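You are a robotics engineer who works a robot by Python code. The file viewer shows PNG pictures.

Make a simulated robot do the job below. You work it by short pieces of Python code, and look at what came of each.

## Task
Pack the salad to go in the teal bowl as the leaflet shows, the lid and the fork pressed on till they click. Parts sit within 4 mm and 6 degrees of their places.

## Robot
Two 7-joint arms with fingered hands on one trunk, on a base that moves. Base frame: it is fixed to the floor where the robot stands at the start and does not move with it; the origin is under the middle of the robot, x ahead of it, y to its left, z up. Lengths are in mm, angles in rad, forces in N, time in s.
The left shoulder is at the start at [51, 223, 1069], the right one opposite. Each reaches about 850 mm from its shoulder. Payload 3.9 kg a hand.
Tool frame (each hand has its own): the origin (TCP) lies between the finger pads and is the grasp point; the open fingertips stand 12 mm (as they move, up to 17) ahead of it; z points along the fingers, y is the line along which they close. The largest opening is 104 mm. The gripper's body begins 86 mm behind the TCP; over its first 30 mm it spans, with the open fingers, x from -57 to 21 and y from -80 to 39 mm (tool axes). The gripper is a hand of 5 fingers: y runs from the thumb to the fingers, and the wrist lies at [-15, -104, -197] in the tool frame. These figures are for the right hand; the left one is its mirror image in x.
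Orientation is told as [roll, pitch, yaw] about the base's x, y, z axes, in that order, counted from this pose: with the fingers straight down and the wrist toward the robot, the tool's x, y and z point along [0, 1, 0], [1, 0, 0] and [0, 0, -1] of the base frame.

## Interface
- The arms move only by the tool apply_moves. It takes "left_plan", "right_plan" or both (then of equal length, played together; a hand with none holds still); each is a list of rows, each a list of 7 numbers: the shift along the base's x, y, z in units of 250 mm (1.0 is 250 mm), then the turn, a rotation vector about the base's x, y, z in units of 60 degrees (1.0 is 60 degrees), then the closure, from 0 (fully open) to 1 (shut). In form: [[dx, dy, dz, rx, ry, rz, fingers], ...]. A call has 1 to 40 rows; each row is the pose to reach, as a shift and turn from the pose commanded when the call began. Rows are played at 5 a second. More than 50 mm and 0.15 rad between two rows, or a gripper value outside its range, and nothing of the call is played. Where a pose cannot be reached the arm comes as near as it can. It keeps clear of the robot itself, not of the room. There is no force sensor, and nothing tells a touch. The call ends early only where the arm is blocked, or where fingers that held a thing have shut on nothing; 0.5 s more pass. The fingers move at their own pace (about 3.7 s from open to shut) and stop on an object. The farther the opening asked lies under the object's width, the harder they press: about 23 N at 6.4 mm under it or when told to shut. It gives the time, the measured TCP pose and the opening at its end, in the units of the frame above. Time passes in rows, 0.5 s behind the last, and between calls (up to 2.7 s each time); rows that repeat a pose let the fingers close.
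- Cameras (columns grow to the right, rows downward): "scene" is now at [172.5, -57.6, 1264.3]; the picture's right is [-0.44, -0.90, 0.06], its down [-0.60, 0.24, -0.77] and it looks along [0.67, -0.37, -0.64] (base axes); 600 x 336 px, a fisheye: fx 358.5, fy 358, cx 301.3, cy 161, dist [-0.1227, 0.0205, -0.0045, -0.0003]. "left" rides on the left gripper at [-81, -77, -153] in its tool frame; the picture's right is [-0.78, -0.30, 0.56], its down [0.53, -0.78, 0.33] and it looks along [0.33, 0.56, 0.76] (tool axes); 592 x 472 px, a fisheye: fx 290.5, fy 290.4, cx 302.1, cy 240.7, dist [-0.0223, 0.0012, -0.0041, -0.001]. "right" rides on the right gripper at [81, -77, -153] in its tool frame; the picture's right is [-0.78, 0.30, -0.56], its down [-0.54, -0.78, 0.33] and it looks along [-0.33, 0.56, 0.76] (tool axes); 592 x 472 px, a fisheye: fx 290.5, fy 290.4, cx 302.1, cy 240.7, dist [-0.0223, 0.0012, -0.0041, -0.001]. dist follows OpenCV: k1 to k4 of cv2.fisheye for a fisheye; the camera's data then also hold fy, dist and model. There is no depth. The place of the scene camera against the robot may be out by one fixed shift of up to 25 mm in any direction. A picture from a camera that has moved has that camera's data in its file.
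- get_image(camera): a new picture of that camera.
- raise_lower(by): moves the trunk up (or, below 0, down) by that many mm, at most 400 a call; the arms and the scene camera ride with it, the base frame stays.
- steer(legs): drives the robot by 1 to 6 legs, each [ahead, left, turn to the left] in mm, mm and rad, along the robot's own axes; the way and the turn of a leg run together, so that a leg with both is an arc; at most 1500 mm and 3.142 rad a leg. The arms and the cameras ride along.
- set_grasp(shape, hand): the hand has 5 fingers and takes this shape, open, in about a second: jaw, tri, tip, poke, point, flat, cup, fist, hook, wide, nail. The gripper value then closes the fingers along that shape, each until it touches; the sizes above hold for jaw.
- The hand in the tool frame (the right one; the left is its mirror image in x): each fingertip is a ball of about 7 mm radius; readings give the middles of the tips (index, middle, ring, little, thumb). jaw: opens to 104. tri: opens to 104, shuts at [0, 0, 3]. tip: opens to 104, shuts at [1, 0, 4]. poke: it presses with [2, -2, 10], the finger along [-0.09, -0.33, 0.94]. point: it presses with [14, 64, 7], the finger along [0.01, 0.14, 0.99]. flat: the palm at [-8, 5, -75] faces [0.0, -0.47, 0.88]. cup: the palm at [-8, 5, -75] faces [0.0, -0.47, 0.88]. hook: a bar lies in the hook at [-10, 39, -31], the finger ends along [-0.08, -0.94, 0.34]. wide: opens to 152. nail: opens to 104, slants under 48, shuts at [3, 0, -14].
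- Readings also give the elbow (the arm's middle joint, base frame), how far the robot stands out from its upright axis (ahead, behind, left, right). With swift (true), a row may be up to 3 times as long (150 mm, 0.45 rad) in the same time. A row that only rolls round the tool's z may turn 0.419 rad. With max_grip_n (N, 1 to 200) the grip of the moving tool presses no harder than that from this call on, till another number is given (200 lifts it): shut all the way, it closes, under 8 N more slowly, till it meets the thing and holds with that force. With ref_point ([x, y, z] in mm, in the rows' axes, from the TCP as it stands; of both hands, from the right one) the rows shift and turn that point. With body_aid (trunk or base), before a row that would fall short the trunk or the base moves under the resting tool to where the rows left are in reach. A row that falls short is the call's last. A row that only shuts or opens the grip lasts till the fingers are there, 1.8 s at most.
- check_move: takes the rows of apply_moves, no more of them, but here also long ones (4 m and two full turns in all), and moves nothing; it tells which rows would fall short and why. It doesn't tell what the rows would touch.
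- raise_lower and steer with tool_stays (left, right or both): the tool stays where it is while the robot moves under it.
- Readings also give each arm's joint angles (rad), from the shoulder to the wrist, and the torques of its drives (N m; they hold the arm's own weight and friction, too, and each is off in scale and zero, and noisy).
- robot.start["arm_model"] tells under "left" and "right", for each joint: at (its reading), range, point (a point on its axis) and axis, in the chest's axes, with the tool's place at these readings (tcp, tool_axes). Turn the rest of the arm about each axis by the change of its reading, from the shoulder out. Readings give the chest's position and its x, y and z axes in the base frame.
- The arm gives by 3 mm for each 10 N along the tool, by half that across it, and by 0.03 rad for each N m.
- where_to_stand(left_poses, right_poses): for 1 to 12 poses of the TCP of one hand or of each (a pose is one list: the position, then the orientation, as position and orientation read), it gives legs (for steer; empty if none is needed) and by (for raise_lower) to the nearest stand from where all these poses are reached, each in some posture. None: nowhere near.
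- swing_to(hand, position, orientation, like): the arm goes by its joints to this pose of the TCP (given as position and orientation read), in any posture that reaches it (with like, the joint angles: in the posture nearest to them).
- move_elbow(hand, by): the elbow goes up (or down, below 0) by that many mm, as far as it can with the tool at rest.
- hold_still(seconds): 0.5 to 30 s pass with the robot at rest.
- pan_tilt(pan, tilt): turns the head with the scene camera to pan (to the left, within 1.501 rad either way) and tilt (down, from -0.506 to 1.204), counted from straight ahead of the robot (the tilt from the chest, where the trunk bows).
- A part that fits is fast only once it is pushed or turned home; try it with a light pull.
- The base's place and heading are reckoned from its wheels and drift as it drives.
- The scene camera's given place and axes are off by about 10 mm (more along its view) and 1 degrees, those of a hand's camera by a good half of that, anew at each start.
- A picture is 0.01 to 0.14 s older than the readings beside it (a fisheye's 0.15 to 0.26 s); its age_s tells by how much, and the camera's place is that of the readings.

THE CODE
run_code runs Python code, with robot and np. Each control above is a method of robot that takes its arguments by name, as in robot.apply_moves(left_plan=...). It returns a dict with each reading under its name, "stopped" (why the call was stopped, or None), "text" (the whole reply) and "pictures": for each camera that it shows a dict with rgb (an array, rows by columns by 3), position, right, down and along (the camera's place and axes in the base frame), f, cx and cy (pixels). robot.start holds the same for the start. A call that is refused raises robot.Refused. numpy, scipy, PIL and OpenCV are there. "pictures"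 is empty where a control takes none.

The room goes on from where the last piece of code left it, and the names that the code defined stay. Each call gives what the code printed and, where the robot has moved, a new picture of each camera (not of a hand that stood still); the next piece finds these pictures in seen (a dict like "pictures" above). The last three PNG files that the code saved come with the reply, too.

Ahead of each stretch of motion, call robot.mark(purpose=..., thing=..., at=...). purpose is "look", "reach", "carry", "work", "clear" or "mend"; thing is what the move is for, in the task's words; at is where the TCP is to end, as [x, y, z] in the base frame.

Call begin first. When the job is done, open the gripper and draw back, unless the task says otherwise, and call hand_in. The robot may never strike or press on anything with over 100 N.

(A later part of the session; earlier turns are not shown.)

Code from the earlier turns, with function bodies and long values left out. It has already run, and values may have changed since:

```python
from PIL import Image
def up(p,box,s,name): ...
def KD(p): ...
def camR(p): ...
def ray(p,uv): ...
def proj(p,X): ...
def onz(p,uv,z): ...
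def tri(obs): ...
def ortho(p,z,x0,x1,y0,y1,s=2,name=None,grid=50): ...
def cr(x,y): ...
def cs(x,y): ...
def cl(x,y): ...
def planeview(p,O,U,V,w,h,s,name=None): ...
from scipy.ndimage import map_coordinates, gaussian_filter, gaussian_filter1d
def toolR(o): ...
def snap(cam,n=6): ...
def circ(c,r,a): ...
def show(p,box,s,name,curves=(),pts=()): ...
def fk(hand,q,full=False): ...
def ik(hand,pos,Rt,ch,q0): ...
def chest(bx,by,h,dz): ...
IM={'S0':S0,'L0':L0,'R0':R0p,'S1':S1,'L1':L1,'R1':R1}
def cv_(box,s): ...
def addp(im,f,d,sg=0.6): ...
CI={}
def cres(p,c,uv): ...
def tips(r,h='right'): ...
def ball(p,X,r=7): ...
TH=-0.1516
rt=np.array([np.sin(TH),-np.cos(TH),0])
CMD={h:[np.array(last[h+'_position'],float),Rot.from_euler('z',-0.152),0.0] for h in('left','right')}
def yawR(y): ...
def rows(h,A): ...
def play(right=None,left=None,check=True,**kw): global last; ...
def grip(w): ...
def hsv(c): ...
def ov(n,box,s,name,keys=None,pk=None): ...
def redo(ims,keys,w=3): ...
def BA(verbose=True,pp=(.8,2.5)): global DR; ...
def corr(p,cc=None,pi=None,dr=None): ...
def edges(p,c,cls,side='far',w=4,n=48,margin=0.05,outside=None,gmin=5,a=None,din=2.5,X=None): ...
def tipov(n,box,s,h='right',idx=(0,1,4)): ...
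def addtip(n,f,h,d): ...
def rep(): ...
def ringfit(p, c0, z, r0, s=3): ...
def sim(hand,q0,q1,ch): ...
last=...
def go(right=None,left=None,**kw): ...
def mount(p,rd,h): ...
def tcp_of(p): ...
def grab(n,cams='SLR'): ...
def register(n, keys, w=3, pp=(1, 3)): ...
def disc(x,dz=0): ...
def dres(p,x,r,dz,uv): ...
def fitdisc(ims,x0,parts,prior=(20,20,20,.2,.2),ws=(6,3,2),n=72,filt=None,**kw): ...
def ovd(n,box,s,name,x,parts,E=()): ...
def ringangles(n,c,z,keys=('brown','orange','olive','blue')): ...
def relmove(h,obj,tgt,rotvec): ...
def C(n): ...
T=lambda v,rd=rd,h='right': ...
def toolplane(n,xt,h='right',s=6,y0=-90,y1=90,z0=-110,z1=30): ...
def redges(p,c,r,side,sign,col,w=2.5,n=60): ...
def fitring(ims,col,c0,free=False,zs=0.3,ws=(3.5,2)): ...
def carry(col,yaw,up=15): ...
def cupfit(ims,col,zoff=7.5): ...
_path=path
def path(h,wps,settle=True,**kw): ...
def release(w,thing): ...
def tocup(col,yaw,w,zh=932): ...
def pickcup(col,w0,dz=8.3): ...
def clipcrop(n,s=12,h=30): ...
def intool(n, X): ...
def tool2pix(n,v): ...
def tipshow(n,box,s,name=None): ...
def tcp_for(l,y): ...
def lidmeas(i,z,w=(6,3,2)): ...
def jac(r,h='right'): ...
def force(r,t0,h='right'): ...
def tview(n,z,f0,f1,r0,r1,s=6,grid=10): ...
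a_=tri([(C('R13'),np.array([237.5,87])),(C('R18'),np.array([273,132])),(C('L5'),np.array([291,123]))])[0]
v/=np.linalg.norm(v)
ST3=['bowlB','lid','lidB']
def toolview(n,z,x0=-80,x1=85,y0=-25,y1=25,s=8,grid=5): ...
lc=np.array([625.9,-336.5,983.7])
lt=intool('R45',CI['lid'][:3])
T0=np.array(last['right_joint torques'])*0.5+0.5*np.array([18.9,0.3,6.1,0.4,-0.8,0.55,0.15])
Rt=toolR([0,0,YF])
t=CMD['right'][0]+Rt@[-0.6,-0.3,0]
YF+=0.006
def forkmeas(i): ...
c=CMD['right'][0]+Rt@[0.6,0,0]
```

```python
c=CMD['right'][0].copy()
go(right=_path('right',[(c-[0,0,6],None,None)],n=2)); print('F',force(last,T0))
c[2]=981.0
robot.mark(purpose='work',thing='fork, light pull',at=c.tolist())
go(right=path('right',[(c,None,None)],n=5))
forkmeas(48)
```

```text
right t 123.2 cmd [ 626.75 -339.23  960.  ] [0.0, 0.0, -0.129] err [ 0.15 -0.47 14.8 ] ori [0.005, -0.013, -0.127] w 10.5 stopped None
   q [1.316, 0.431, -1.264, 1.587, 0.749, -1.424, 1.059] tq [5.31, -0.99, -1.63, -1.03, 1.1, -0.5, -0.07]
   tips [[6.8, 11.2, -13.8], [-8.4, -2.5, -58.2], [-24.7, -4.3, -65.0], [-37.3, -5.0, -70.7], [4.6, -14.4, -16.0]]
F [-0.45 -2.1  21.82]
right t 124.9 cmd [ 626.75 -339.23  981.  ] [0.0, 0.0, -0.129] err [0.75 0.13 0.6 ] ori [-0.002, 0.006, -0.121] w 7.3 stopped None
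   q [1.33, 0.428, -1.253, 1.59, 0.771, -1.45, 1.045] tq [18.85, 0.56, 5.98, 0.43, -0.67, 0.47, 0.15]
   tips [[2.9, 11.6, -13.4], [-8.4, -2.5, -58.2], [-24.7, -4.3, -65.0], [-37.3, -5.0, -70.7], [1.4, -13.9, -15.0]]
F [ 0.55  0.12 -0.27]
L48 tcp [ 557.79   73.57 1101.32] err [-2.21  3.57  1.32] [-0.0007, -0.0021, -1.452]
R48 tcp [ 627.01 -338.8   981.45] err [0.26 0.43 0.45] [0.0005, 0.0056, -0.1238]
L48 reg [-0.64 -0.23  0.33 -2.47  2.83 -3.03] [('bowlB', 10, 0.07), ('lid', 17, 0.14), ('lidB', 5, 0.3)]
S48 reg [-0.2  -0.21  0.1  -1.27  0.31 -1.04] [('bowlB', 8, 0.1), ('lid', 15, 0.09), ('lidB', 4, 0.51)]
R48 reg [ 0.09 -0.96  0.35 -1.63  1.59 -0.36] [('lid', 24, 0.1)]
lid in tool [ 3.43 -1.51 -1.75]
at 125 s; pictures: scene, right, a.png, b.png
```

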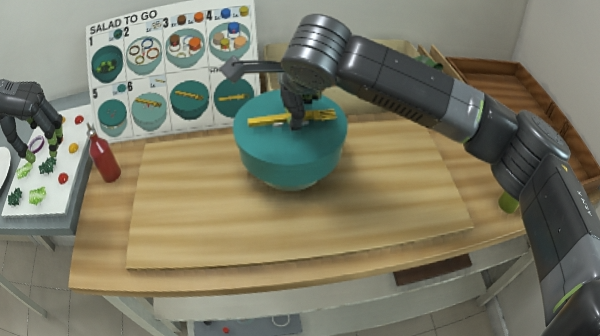

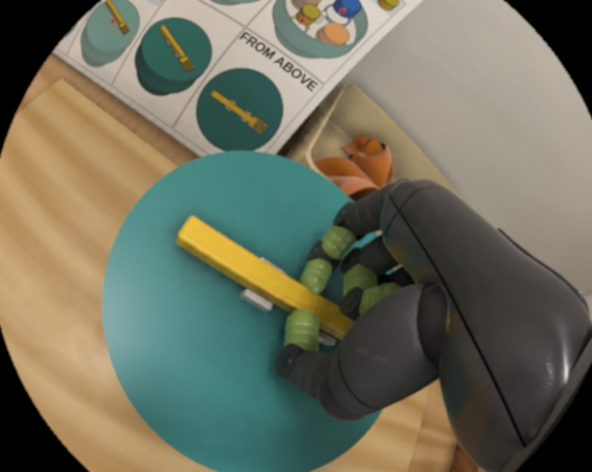

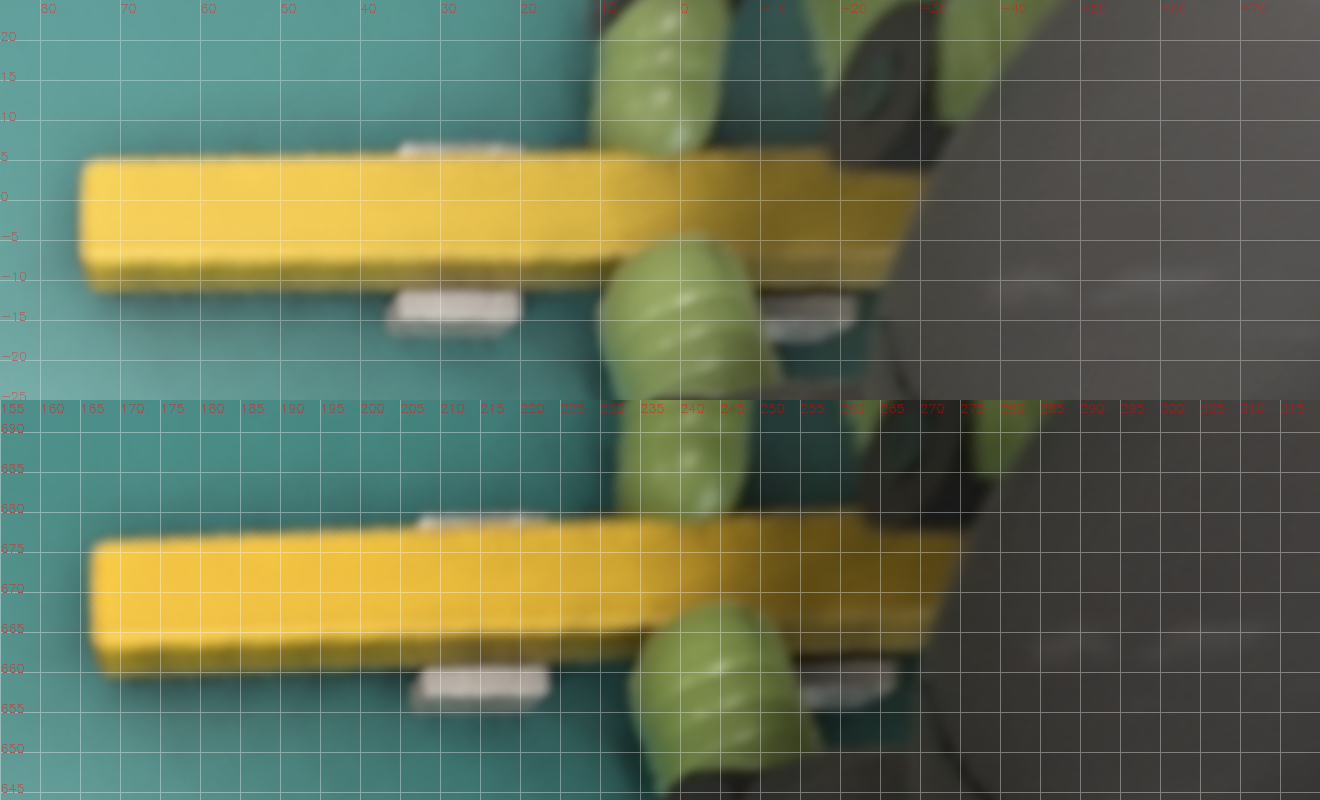

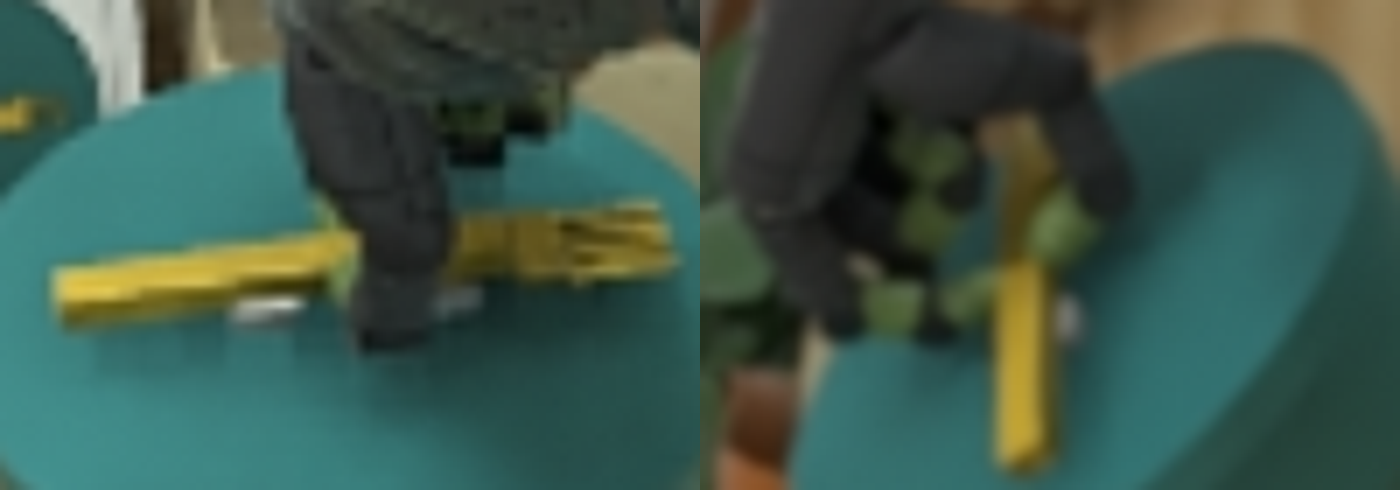

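```python
Image.fromarray(np.vstack([tview(n,877,720,760,345,525,7,5) for n in('R2','R28','R34','L7','L10')])).save('a.png')
out=[]
for n in('R19','R18','R41','L6'):
    im=planeview(C(n),a_-rt*55-v*12,rt,v,110,26,12); out.append(im)
    yl=im[...,0].astype(float)-im[...,2]; r0=int(np.argmax(gaussian_filter1d(yl[:,300:450].mean(1),15))); pr=im[r0-12:r0+12].astype(float).mean(0)
    gR=np.gradient(gaussian_filter1d(pr[:,0],3))
    e0=np.argmin(gR[60:190])+60; e1=np.argmax(gR[1150:1290])+1150; f0=np.argmax(gR[200:320])+200; f1=np.argmin(gR[1030:1140])+1030
    sc=196.5/(e1-e0); print(n,(f0-(e0+e1)/2)*sc,(f1-(e0+e1)/2)*sc)
Image.fromarray(np.vstack(out)).save('b.png')
```

```text
R19 -74.55598368087036 73.84338168631007
R18 -74.44808743169399 73.37431693989072
R41 -73.9972972972973 73.64324324324325
L6 -74.51294277929155 74.86989100817439
at 125 s; pictures: a.png, b.png
```

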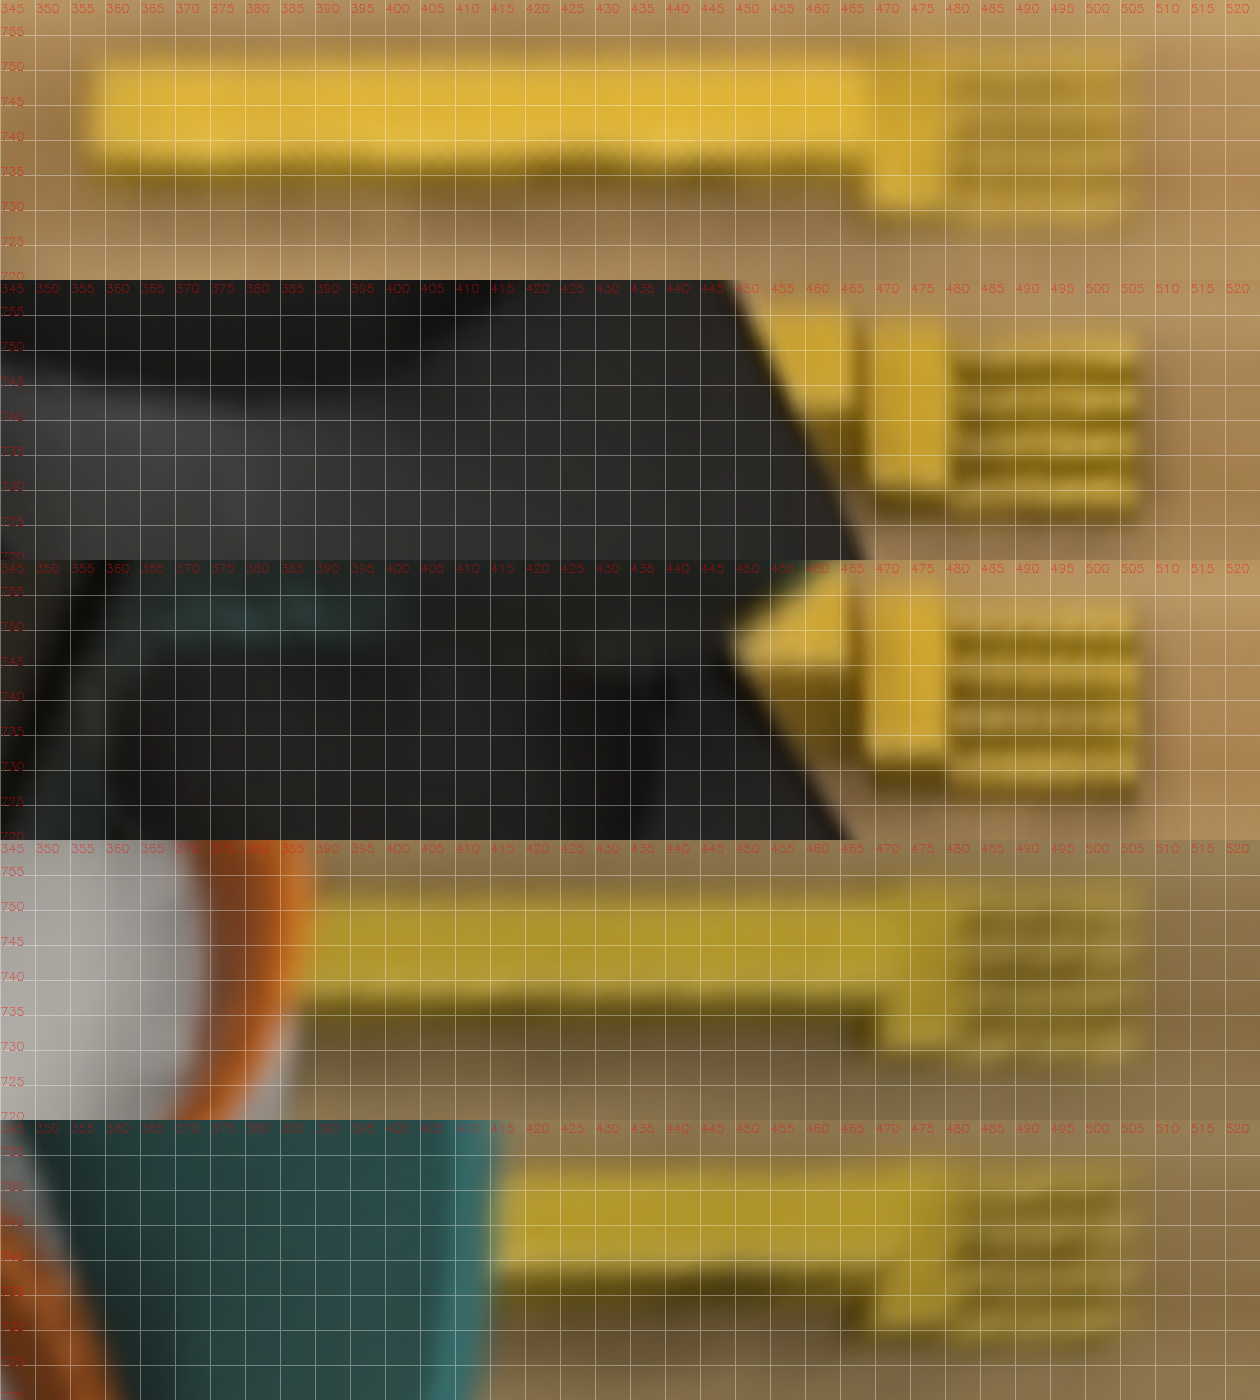

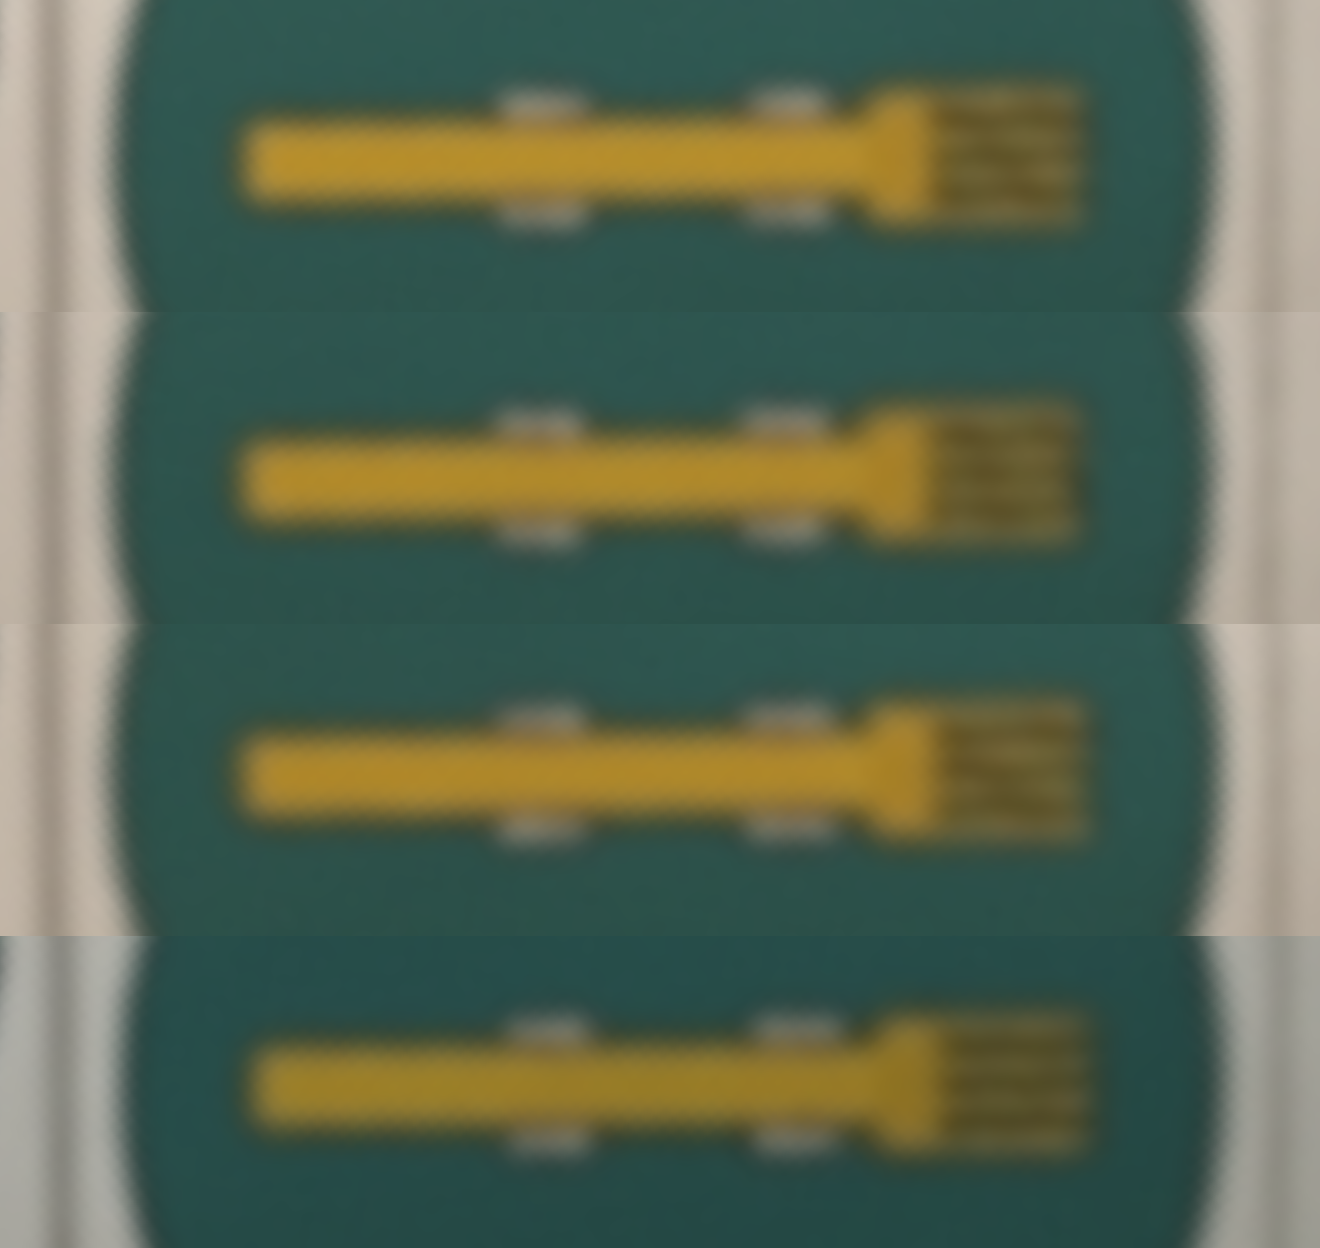

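```python
Rt=toolR([0,0,YF]); c=CMD['right'][0]+Rt@[3.2,-0.2,0]
robot.mark(purpose='mend',thing='fork',at=[c[0],c[1],977])
def zrows(c,zs): return np.vstack([_path('right',[([c[0],c[1],z],None,None)],n=1) for z in zs])
A=np.vstack([zrows(CMD['right'][0],[990]),zrows(c,[996,992,986,982,978,976,975.5])])
go(right=A); forkmeas(49)
```

```text
right t 127.0 cmd [ 626.96 -336.03  975.5 ] [0.0, 0.0, -0.129] err [-0.06 -0.67  4.9 ] ori [0.003, 0.0, -0.123] w 9.1 stopped None
   q [1.333, 0.421, -1.265, 1.585, 0.768, -1.442, 1.059] tq [13.64, -0.12, 2.77, -0.4, 0.0, 0.26, 0.12]
   tips [[5.0, 11.6, -12.4], [-8.4, -2.5, -58.2], [-24.7, -4.3, -65.0], [-37.3, -5.0, -70.7], [3.2, -13.7, -15.9]]
F [-1.02 -1.2   9.3 ]
L49 tcp [ 556.     73.48 1100.05] err [-4.    3.48  0.05] [-0.0009, -0.0027, -1.4531]
R49 tcp [ 627.66 -335.74  981.32] err [0.7  0.3  5.82] [0.0023, -0.0012, -0.1251]
L49 reg [-0.3  -0.38  0.54 -3.    1.26 -1.79] [('bowlB', 11, 0.07), ('lid', 16, 0.16), ('lidB', 5, 0.34)]
S49 reg [-0.21 -0.23  0.1  -1.28  0.38 -1.14] [('bowlB', 8, 0.19), ('lid', 15, 0.08), ('lidB', 4, 0.66)]
R49 reg [-0.66 -0.02  1.54 -1.32  1.62 -0.47] [('lid', 26, 0.13)]
lid in tool [-0.56 -0.88 -0.72]
at 127 s; pictures: scene, right, a.png, b.png
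```

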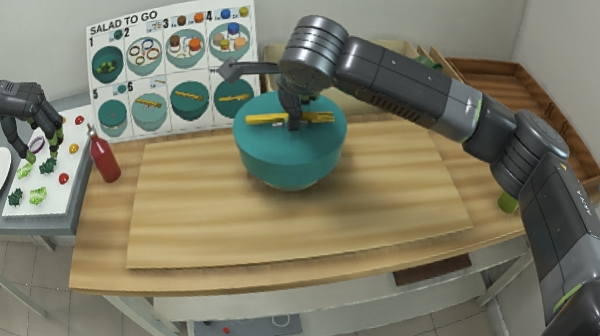

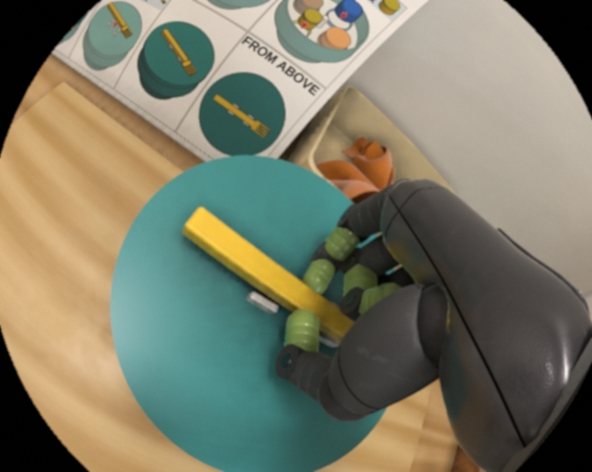

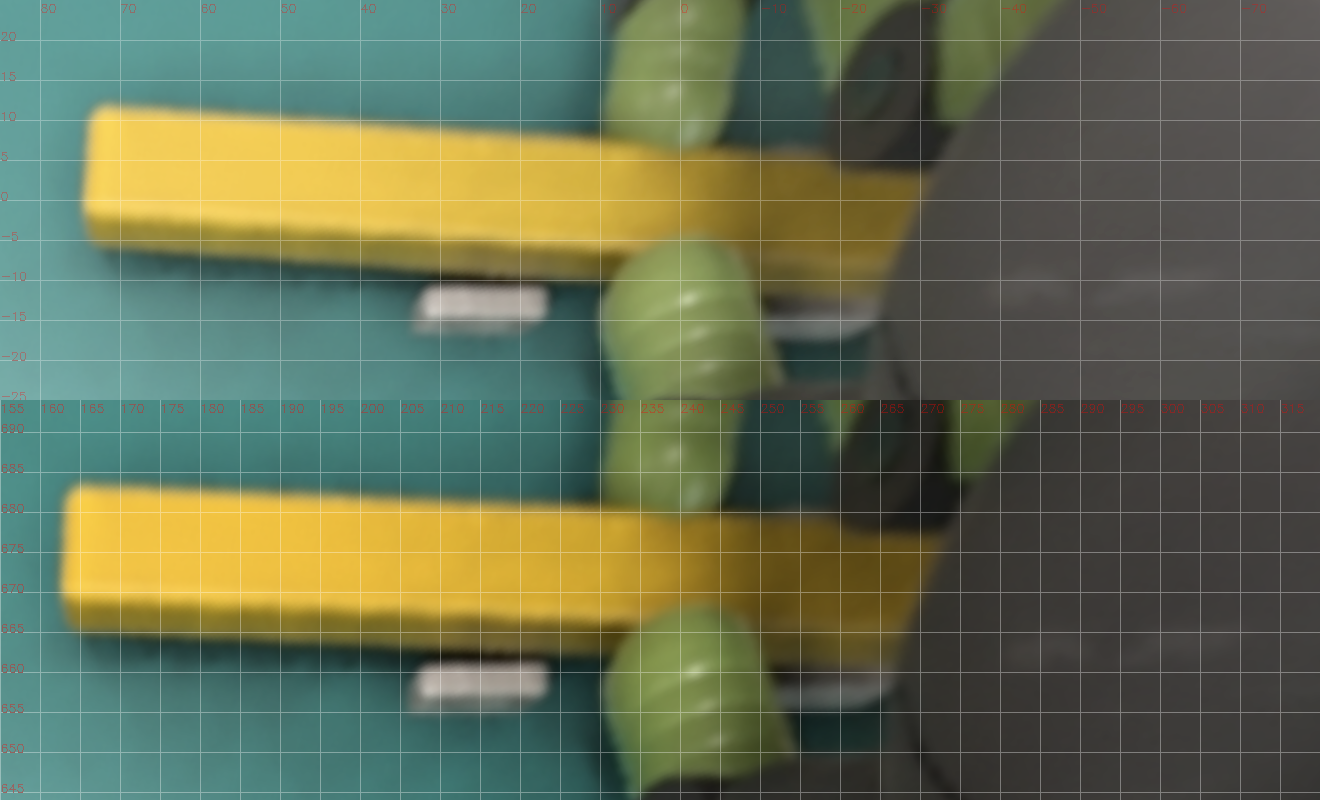

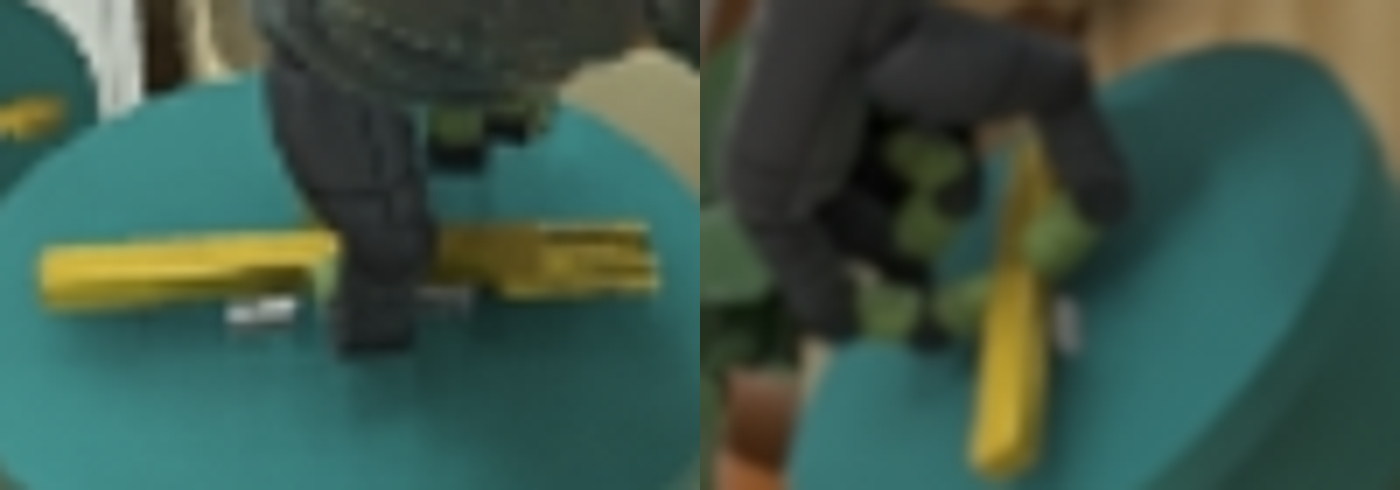

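```python
YF+=0.045; c=CMD['right'][0]+Rt@[0,-0.5,0]; c[2]=985.5
robot.mark(purpose='mend',thing='fork',at=[c[0],c[1],977])
go(right=path('right',[(CMD['right'][0]+[0,0,7],None,None),(c,YF,None)],n=3,blend=0,ease=False))
forkmeas(50); lt=intool('R50',CI['lid'][:3])
Image.fromarray(np.vstack([toolview('R50',-14),toolview('R50',lt[2]-6.1)])).save('a.png')
```

```text
right t 128.2 cmd [ 626.46 -335.97  985.5 ] [0.0, 0.0, -0.084] err [ 0.44  0.27 -0.1 ] ori [-0.005, 0.0, -0.084] w 7.1 stopped None
   q [1.34, 0.431, -1.26, 1.597, 0.789, -1.433, 1.018] tq [18.56, -0.09, 5.83, 0.01, -0.68, 0.67, 0.15]
   tips [[5.0, 11.6, -12.4], [-8.4, -2.5, -58.2], [-24.7, -4.3, -65.0], [-37.3, -5.0, -70.7], [1.7, -13.6, -15.3]]
F [-0.83 -0.61  0.93]
L50 tcp [ 557.38   72.72 1100.84] err [-2.62  2.72  0.84] [0.0, -0.0029, -1.4524]
R50 tcp [ 625.87 -335.11  986.92] err [-0.59  0.86  1.42] [-0.0034, -0.0005, -0.0838]
L50 reg [-0.29 -0.61  0.23 -2.28  1.91 -2.1 ] [('bowlB', 11, 0.09), ('lid', 16, 0.18), ('lidB', 5, 0.31)]
S50 reg [-0.05 -0.38  0.12 -1.98 -0.28 -1.61] [('bowlB', 8, 0.09), ('lid', 15, 0.12), ('lidB', 4, 0.42)]
R50 reg [ 0.42 -1.39 -0.31 -1.77  1.76 -0.38] [('lid', 25, 0.14)]
lid in tool [ 0.35 -0.26  3.05]
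at 128 s; pictures: scene, right, b.png, a.png
```

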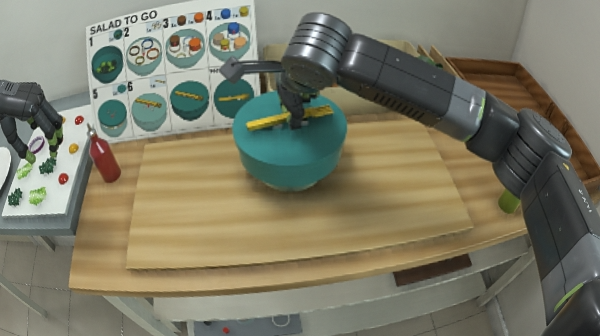

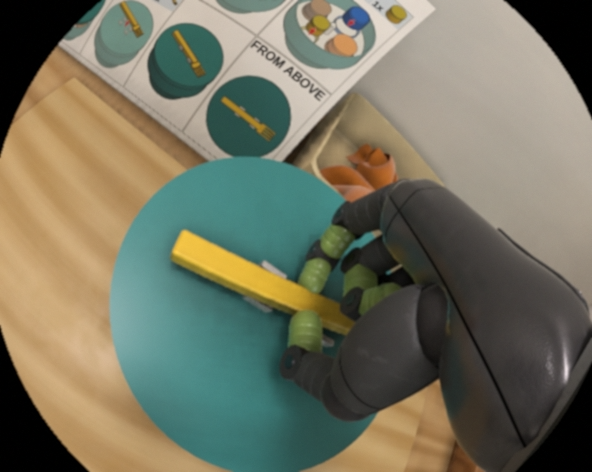

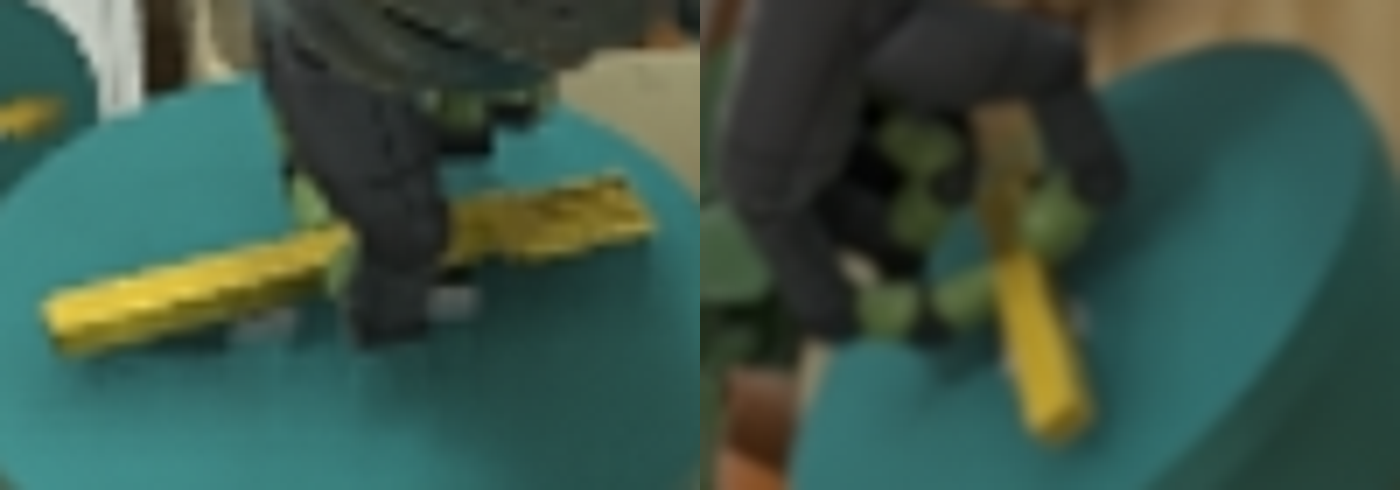

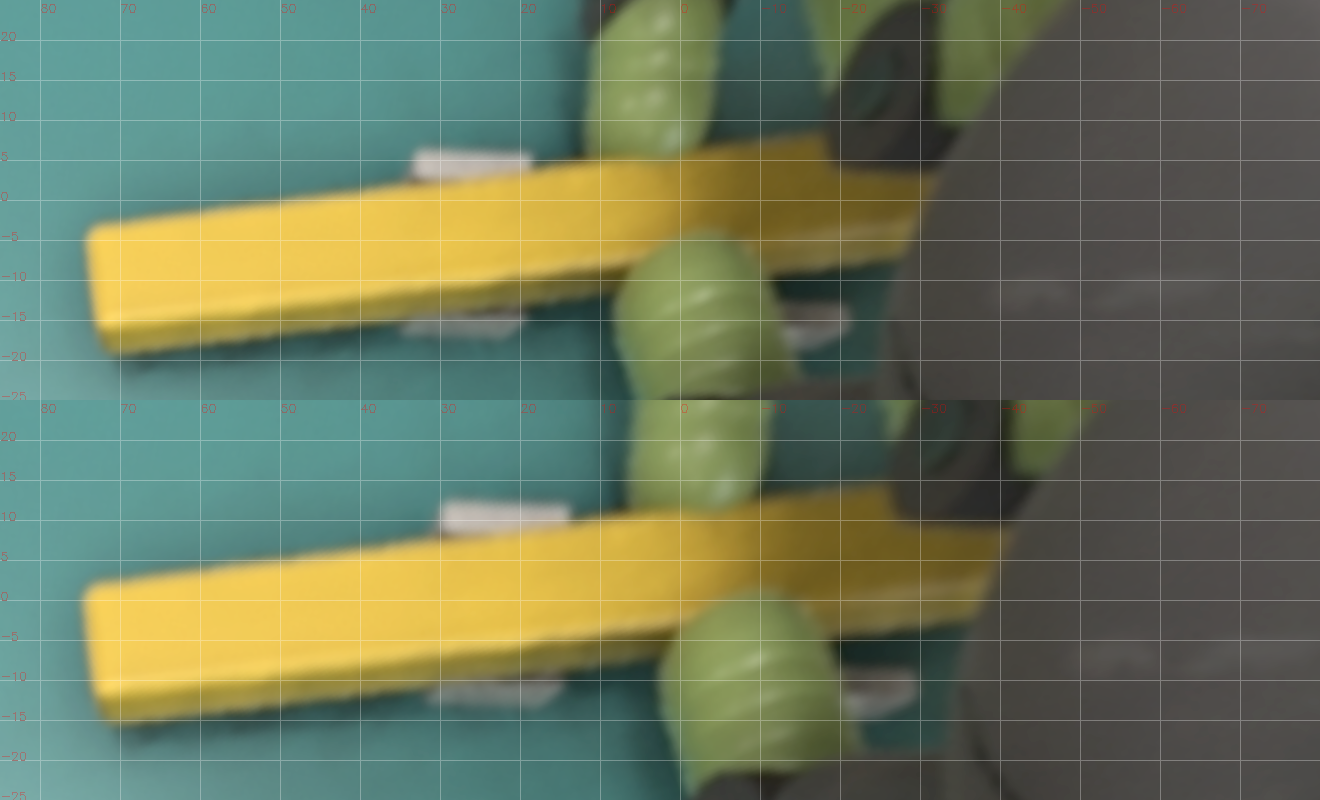

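```python
YF-=0.045
A=_path('right',[(CMD['right'][0]+Rt@[0,0.5,0],YF,None)],n=2)
go(right=np.vstack([A,A[-1:],A[-1:]]),max_grip_n=10)
forkmeas(51); lt=intool('R51',CI['lid'][:3])
Image.fromarray(np.vstack([toolview('R51',-14),toolview('R51',lt[2]-6.1)])).save('a.png')
```

```text
right t 129.1 cmd [ 626.96 -336.03  985.5 ] [0.0, 0.0, -0.129] err [-0.06  1.13  1.2 ] ori [-0.002, 0.003, -0.128] w 8.2 stopped None
   q [1.34, 0.421, -1.258, 1.592, 0.773, -1.459, 1.059] tq [19.03, 0.2, 5.86, 0.26, -0.71, 0.46, 0.17]
   tips [[2.9, 11.0, -12.9], [-8.4, -2.5, -58.2], [-24.7, -4.3, -65.0], [-37.3, -5.0, -70.7], [2.7, -13.4, -15.0]]
F [ 0.24  0.05 -0.06]
L51 tcp [ 557.35   72.61 1100.73] err [-2.65  2.61  0.73] [-0.0001, -0.0029, -1.4526]
R51 tcp [ 626.33 -335.45  984.71] err [-0.64  0.58 -0.79] [-0.0021, 0.0048, -0.1277]
L51 reg [-0.21 -0.47  0.27 -2.09  1.73 -1.55] [('bowlB', 12, 0.08), ('lid', 17, 0.12), ('lidB', 6, 0.54)]
S51 reg [ 0.09 -0.44  0.04 -1.91 -0.3  -1.67] [('bowlB', 8, 0.08), ('lid', 16, 0.15)]
R51 reg [ 0.72 -1.01  0.87 -1.37  0.05  0.06] [('lid', 27, 0.12)]
lid in tool [ 0.08 -1.25  2.09]
at 129 s; pictures: scene, b.png, a.png
```

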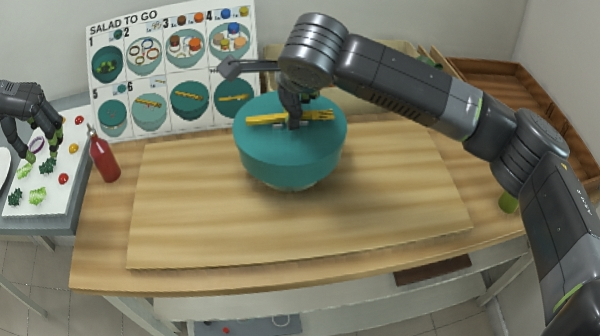

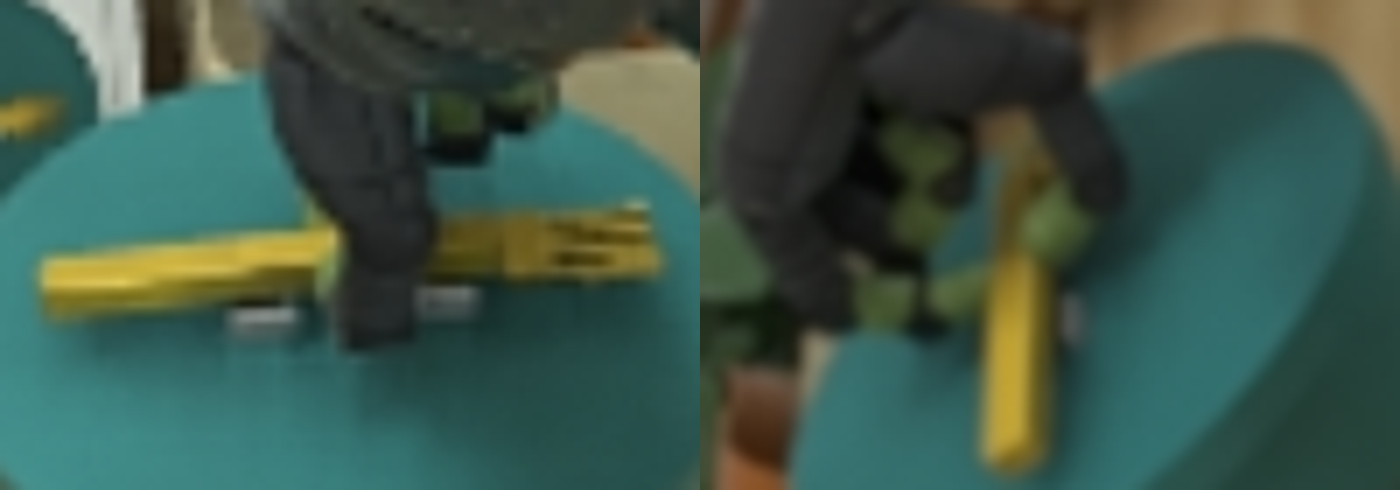

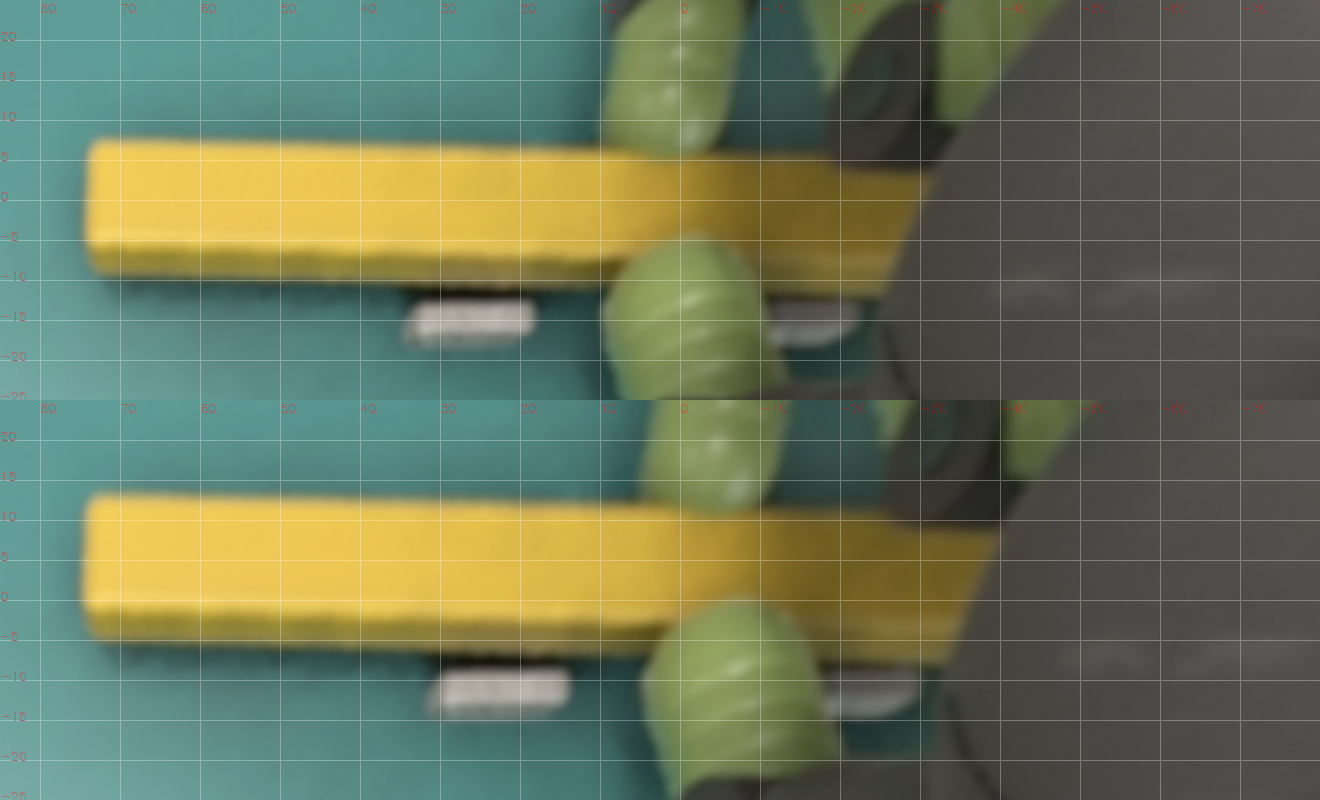

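```python
YF+=0.016; c=CMD['right'][0]+Rt@[0.5,-0.45,0]
robot.mark(purpose='carry',thing='fork',at=[c[0],c[1],977])
A=np.vstack([_path('right',[([c[0],c[1],z],YF,None)],n=1) for z in(985,984,981,978,976,975.5,975.5)])
go(right=A); forkmeas(52)
```

```text
right t 130.6 cmd [ 626.58 -335.48  975.5 ] [0.0, 0.0, -0.113] err [1.02 1.38 1.1 ] ori [0.0, 0.0, -0.111] w 9.1 stopped None
   q [1.325, 0.421, -1.264, 1.587, 0.764, -1.435, 1.045] tq [16.94, 0.28, 5.22, 0.31, -0.58, 0.42, 0.2]
   tips [[4.1, 11.4, -14.2], [-8.4, -2.5, -58.2], [-24.7, -4.3, -65.0], [-37.3, -5.0, -70.7], [2.7, -13.4, -15.0]]
F [-0.31 -0.35  2.54]
L52 tcp [ 557.18   72.63 1100.74] err [-2.82  2.63  0.74] [0.0001, -0.0028, -1.4525]
R52 tcp [ 627.42 -333.79  976.17] err [0.84 1.69 0.67] [-0.0003, 0.0022, -0.1101]
L52 reg [-0.22 -0.42  0.27 -2.17  1.87 -1.54] [('bowlB', 11, 0.06), ('lid', 16, 0.17), ('lidB', 6, 0.53)]
S52 reg [-0.03 -0.38  0.1  -1.93 -0.29 -1.56] [('bowlB', 7, 0.09), ('lid', 14, 0.11), ('lidB', 4, 0.46)]
R52 reg [ 0.45 -1.72  1.13 -3.34  1.34 -0.46] [('lid', 25, 0.14)]
lid in tool [-0.64 -1.81 -6.1 ]
at 131 s; pictures: scene, right, a.png, b.png
```

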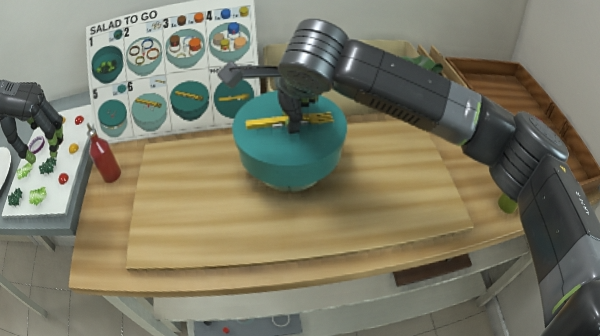

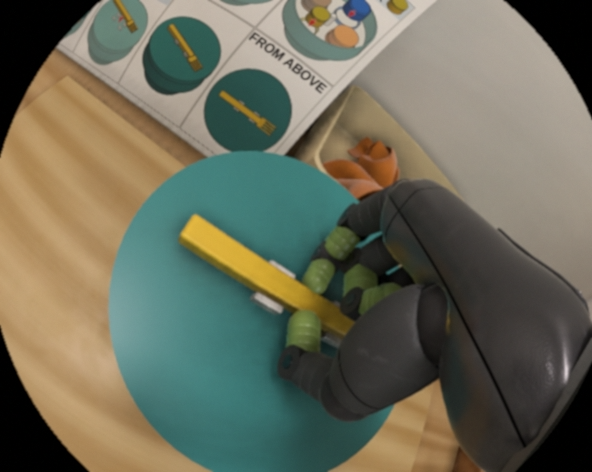

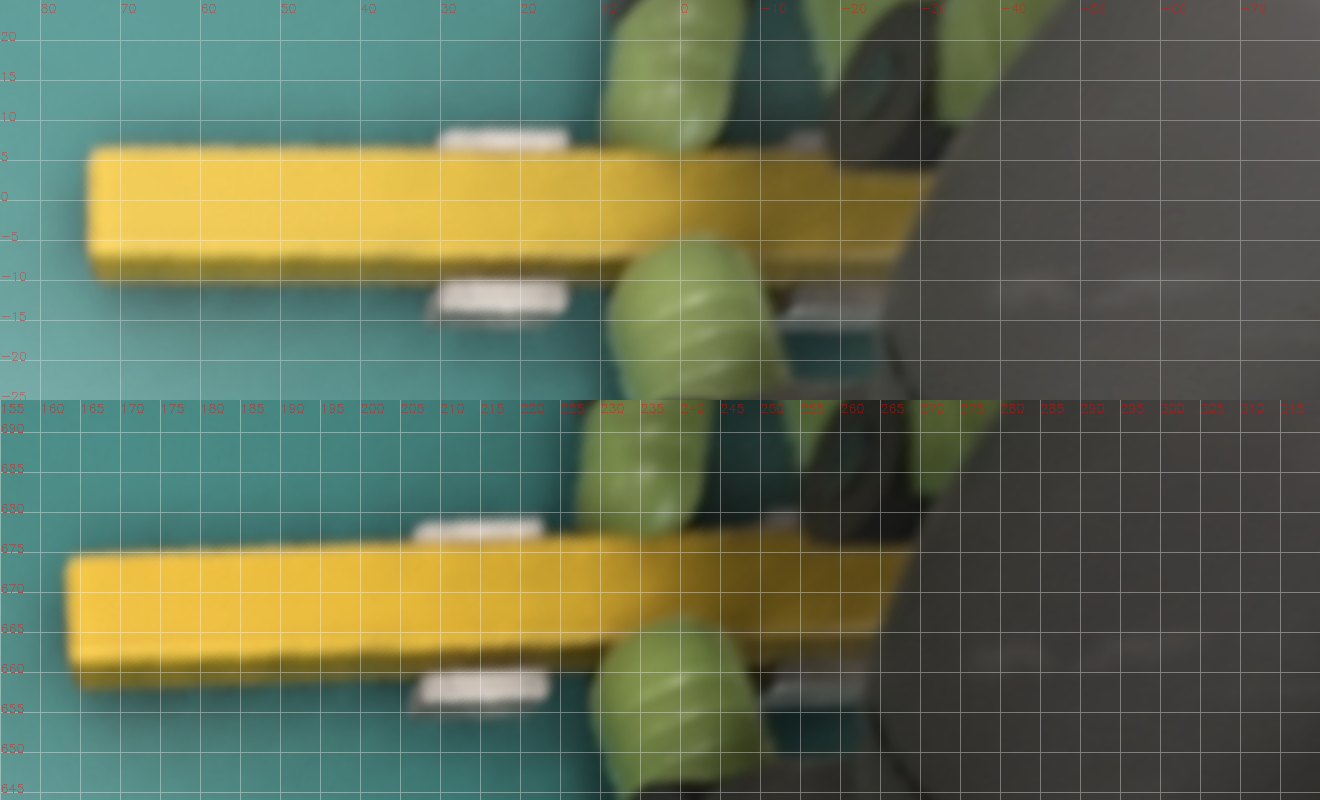

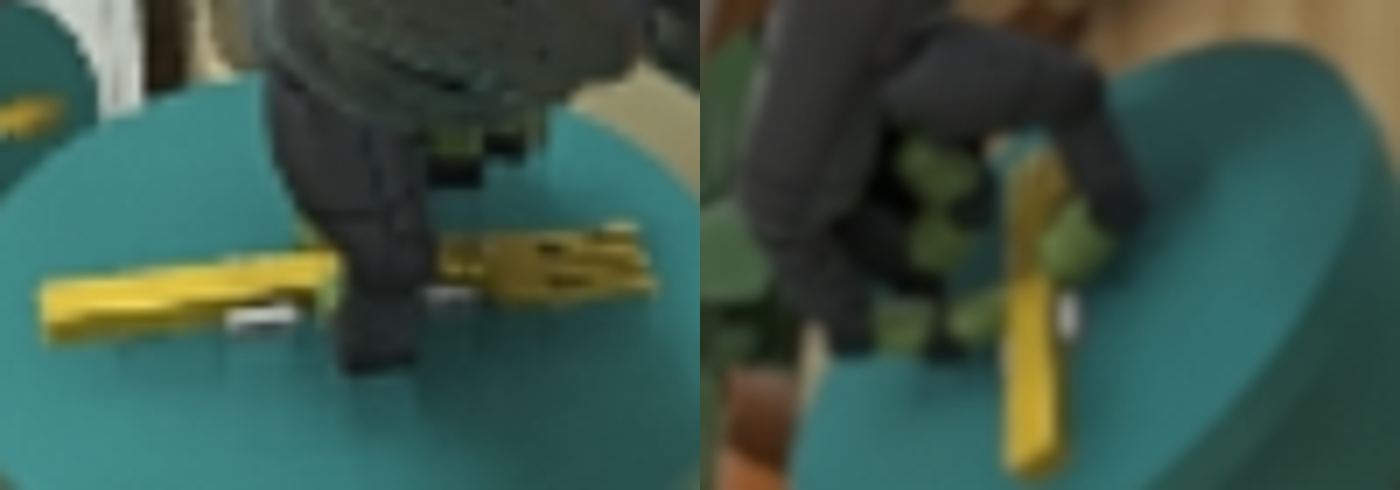

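```python
c=CMD['right'][0]+Rt@[0,-0.4,0]
robot.mark(purpose='work',thing='fork',at=[c[0],c[1],975])
go(right=zrows(c,[971,966,962,959,959]),max_grip_n=13); forkmeas(53)
Image.fromarray(np.vstack([tview(n,991.6,644,694,155,320,8,5) for n in('R47','R52','R53')])).save('a.png')
```

```text
right t 131.7 cmd [ 626.18 -335.43  959.  ] [0.0, 0.0, -0.113] err [ 1.82 -0.47 15.5 ] ori [0.005, -0.012, -0.111] w 12.6 stopped None
   q [1.311, 0.424, -1.262, 1.588, 0.745, -1.421, 1.049] tq [4.87, 0.71, -1.68, -0.83, 1.11, -0.91, 0.01]
   tips [[3.6, 11.9, -14.6], [-8.4, -2.5, -58.2], [-24.7, -4.3, -65.0], [-37.3, -5.0, -70.7], [2.4, -14.0, -15.4]]
F [ 1.   -0.66 21.43]
L53 tcp [ 553.88   72.18 1101.76] err [-6.12  2.18  1.76] [-0.0006, -0.0024, -1.4525]
R53 tcp [ 626.42 -336.37  975.25] err [ 0.23 -0.95 16.25] [0.0024, -0.0108, -0.1114]
L53 reg [ 0.11 -0.27  0.25 -1.76  0.43  0.08] [('bowlB', 11, 0.1), ('lid', 18, 0.15), ('lidB', 5, 0.41)]
S53 reg [ 0.06 -0.39  0.08 -1.74 -0.36 -1.51] [('bowlB', 8, 0.2), ('lid', 13, 0.07), ('lidB', 4, 0.43)]
R53 reg [ 0.73  0.35 -0.53  0.81  1.69  0.67] [('lid', 24, 0.14)]
lid in tool [-0.62 -1.02 -9.04]
at 132 s; pictures: scene, right, b.png, a.png
```

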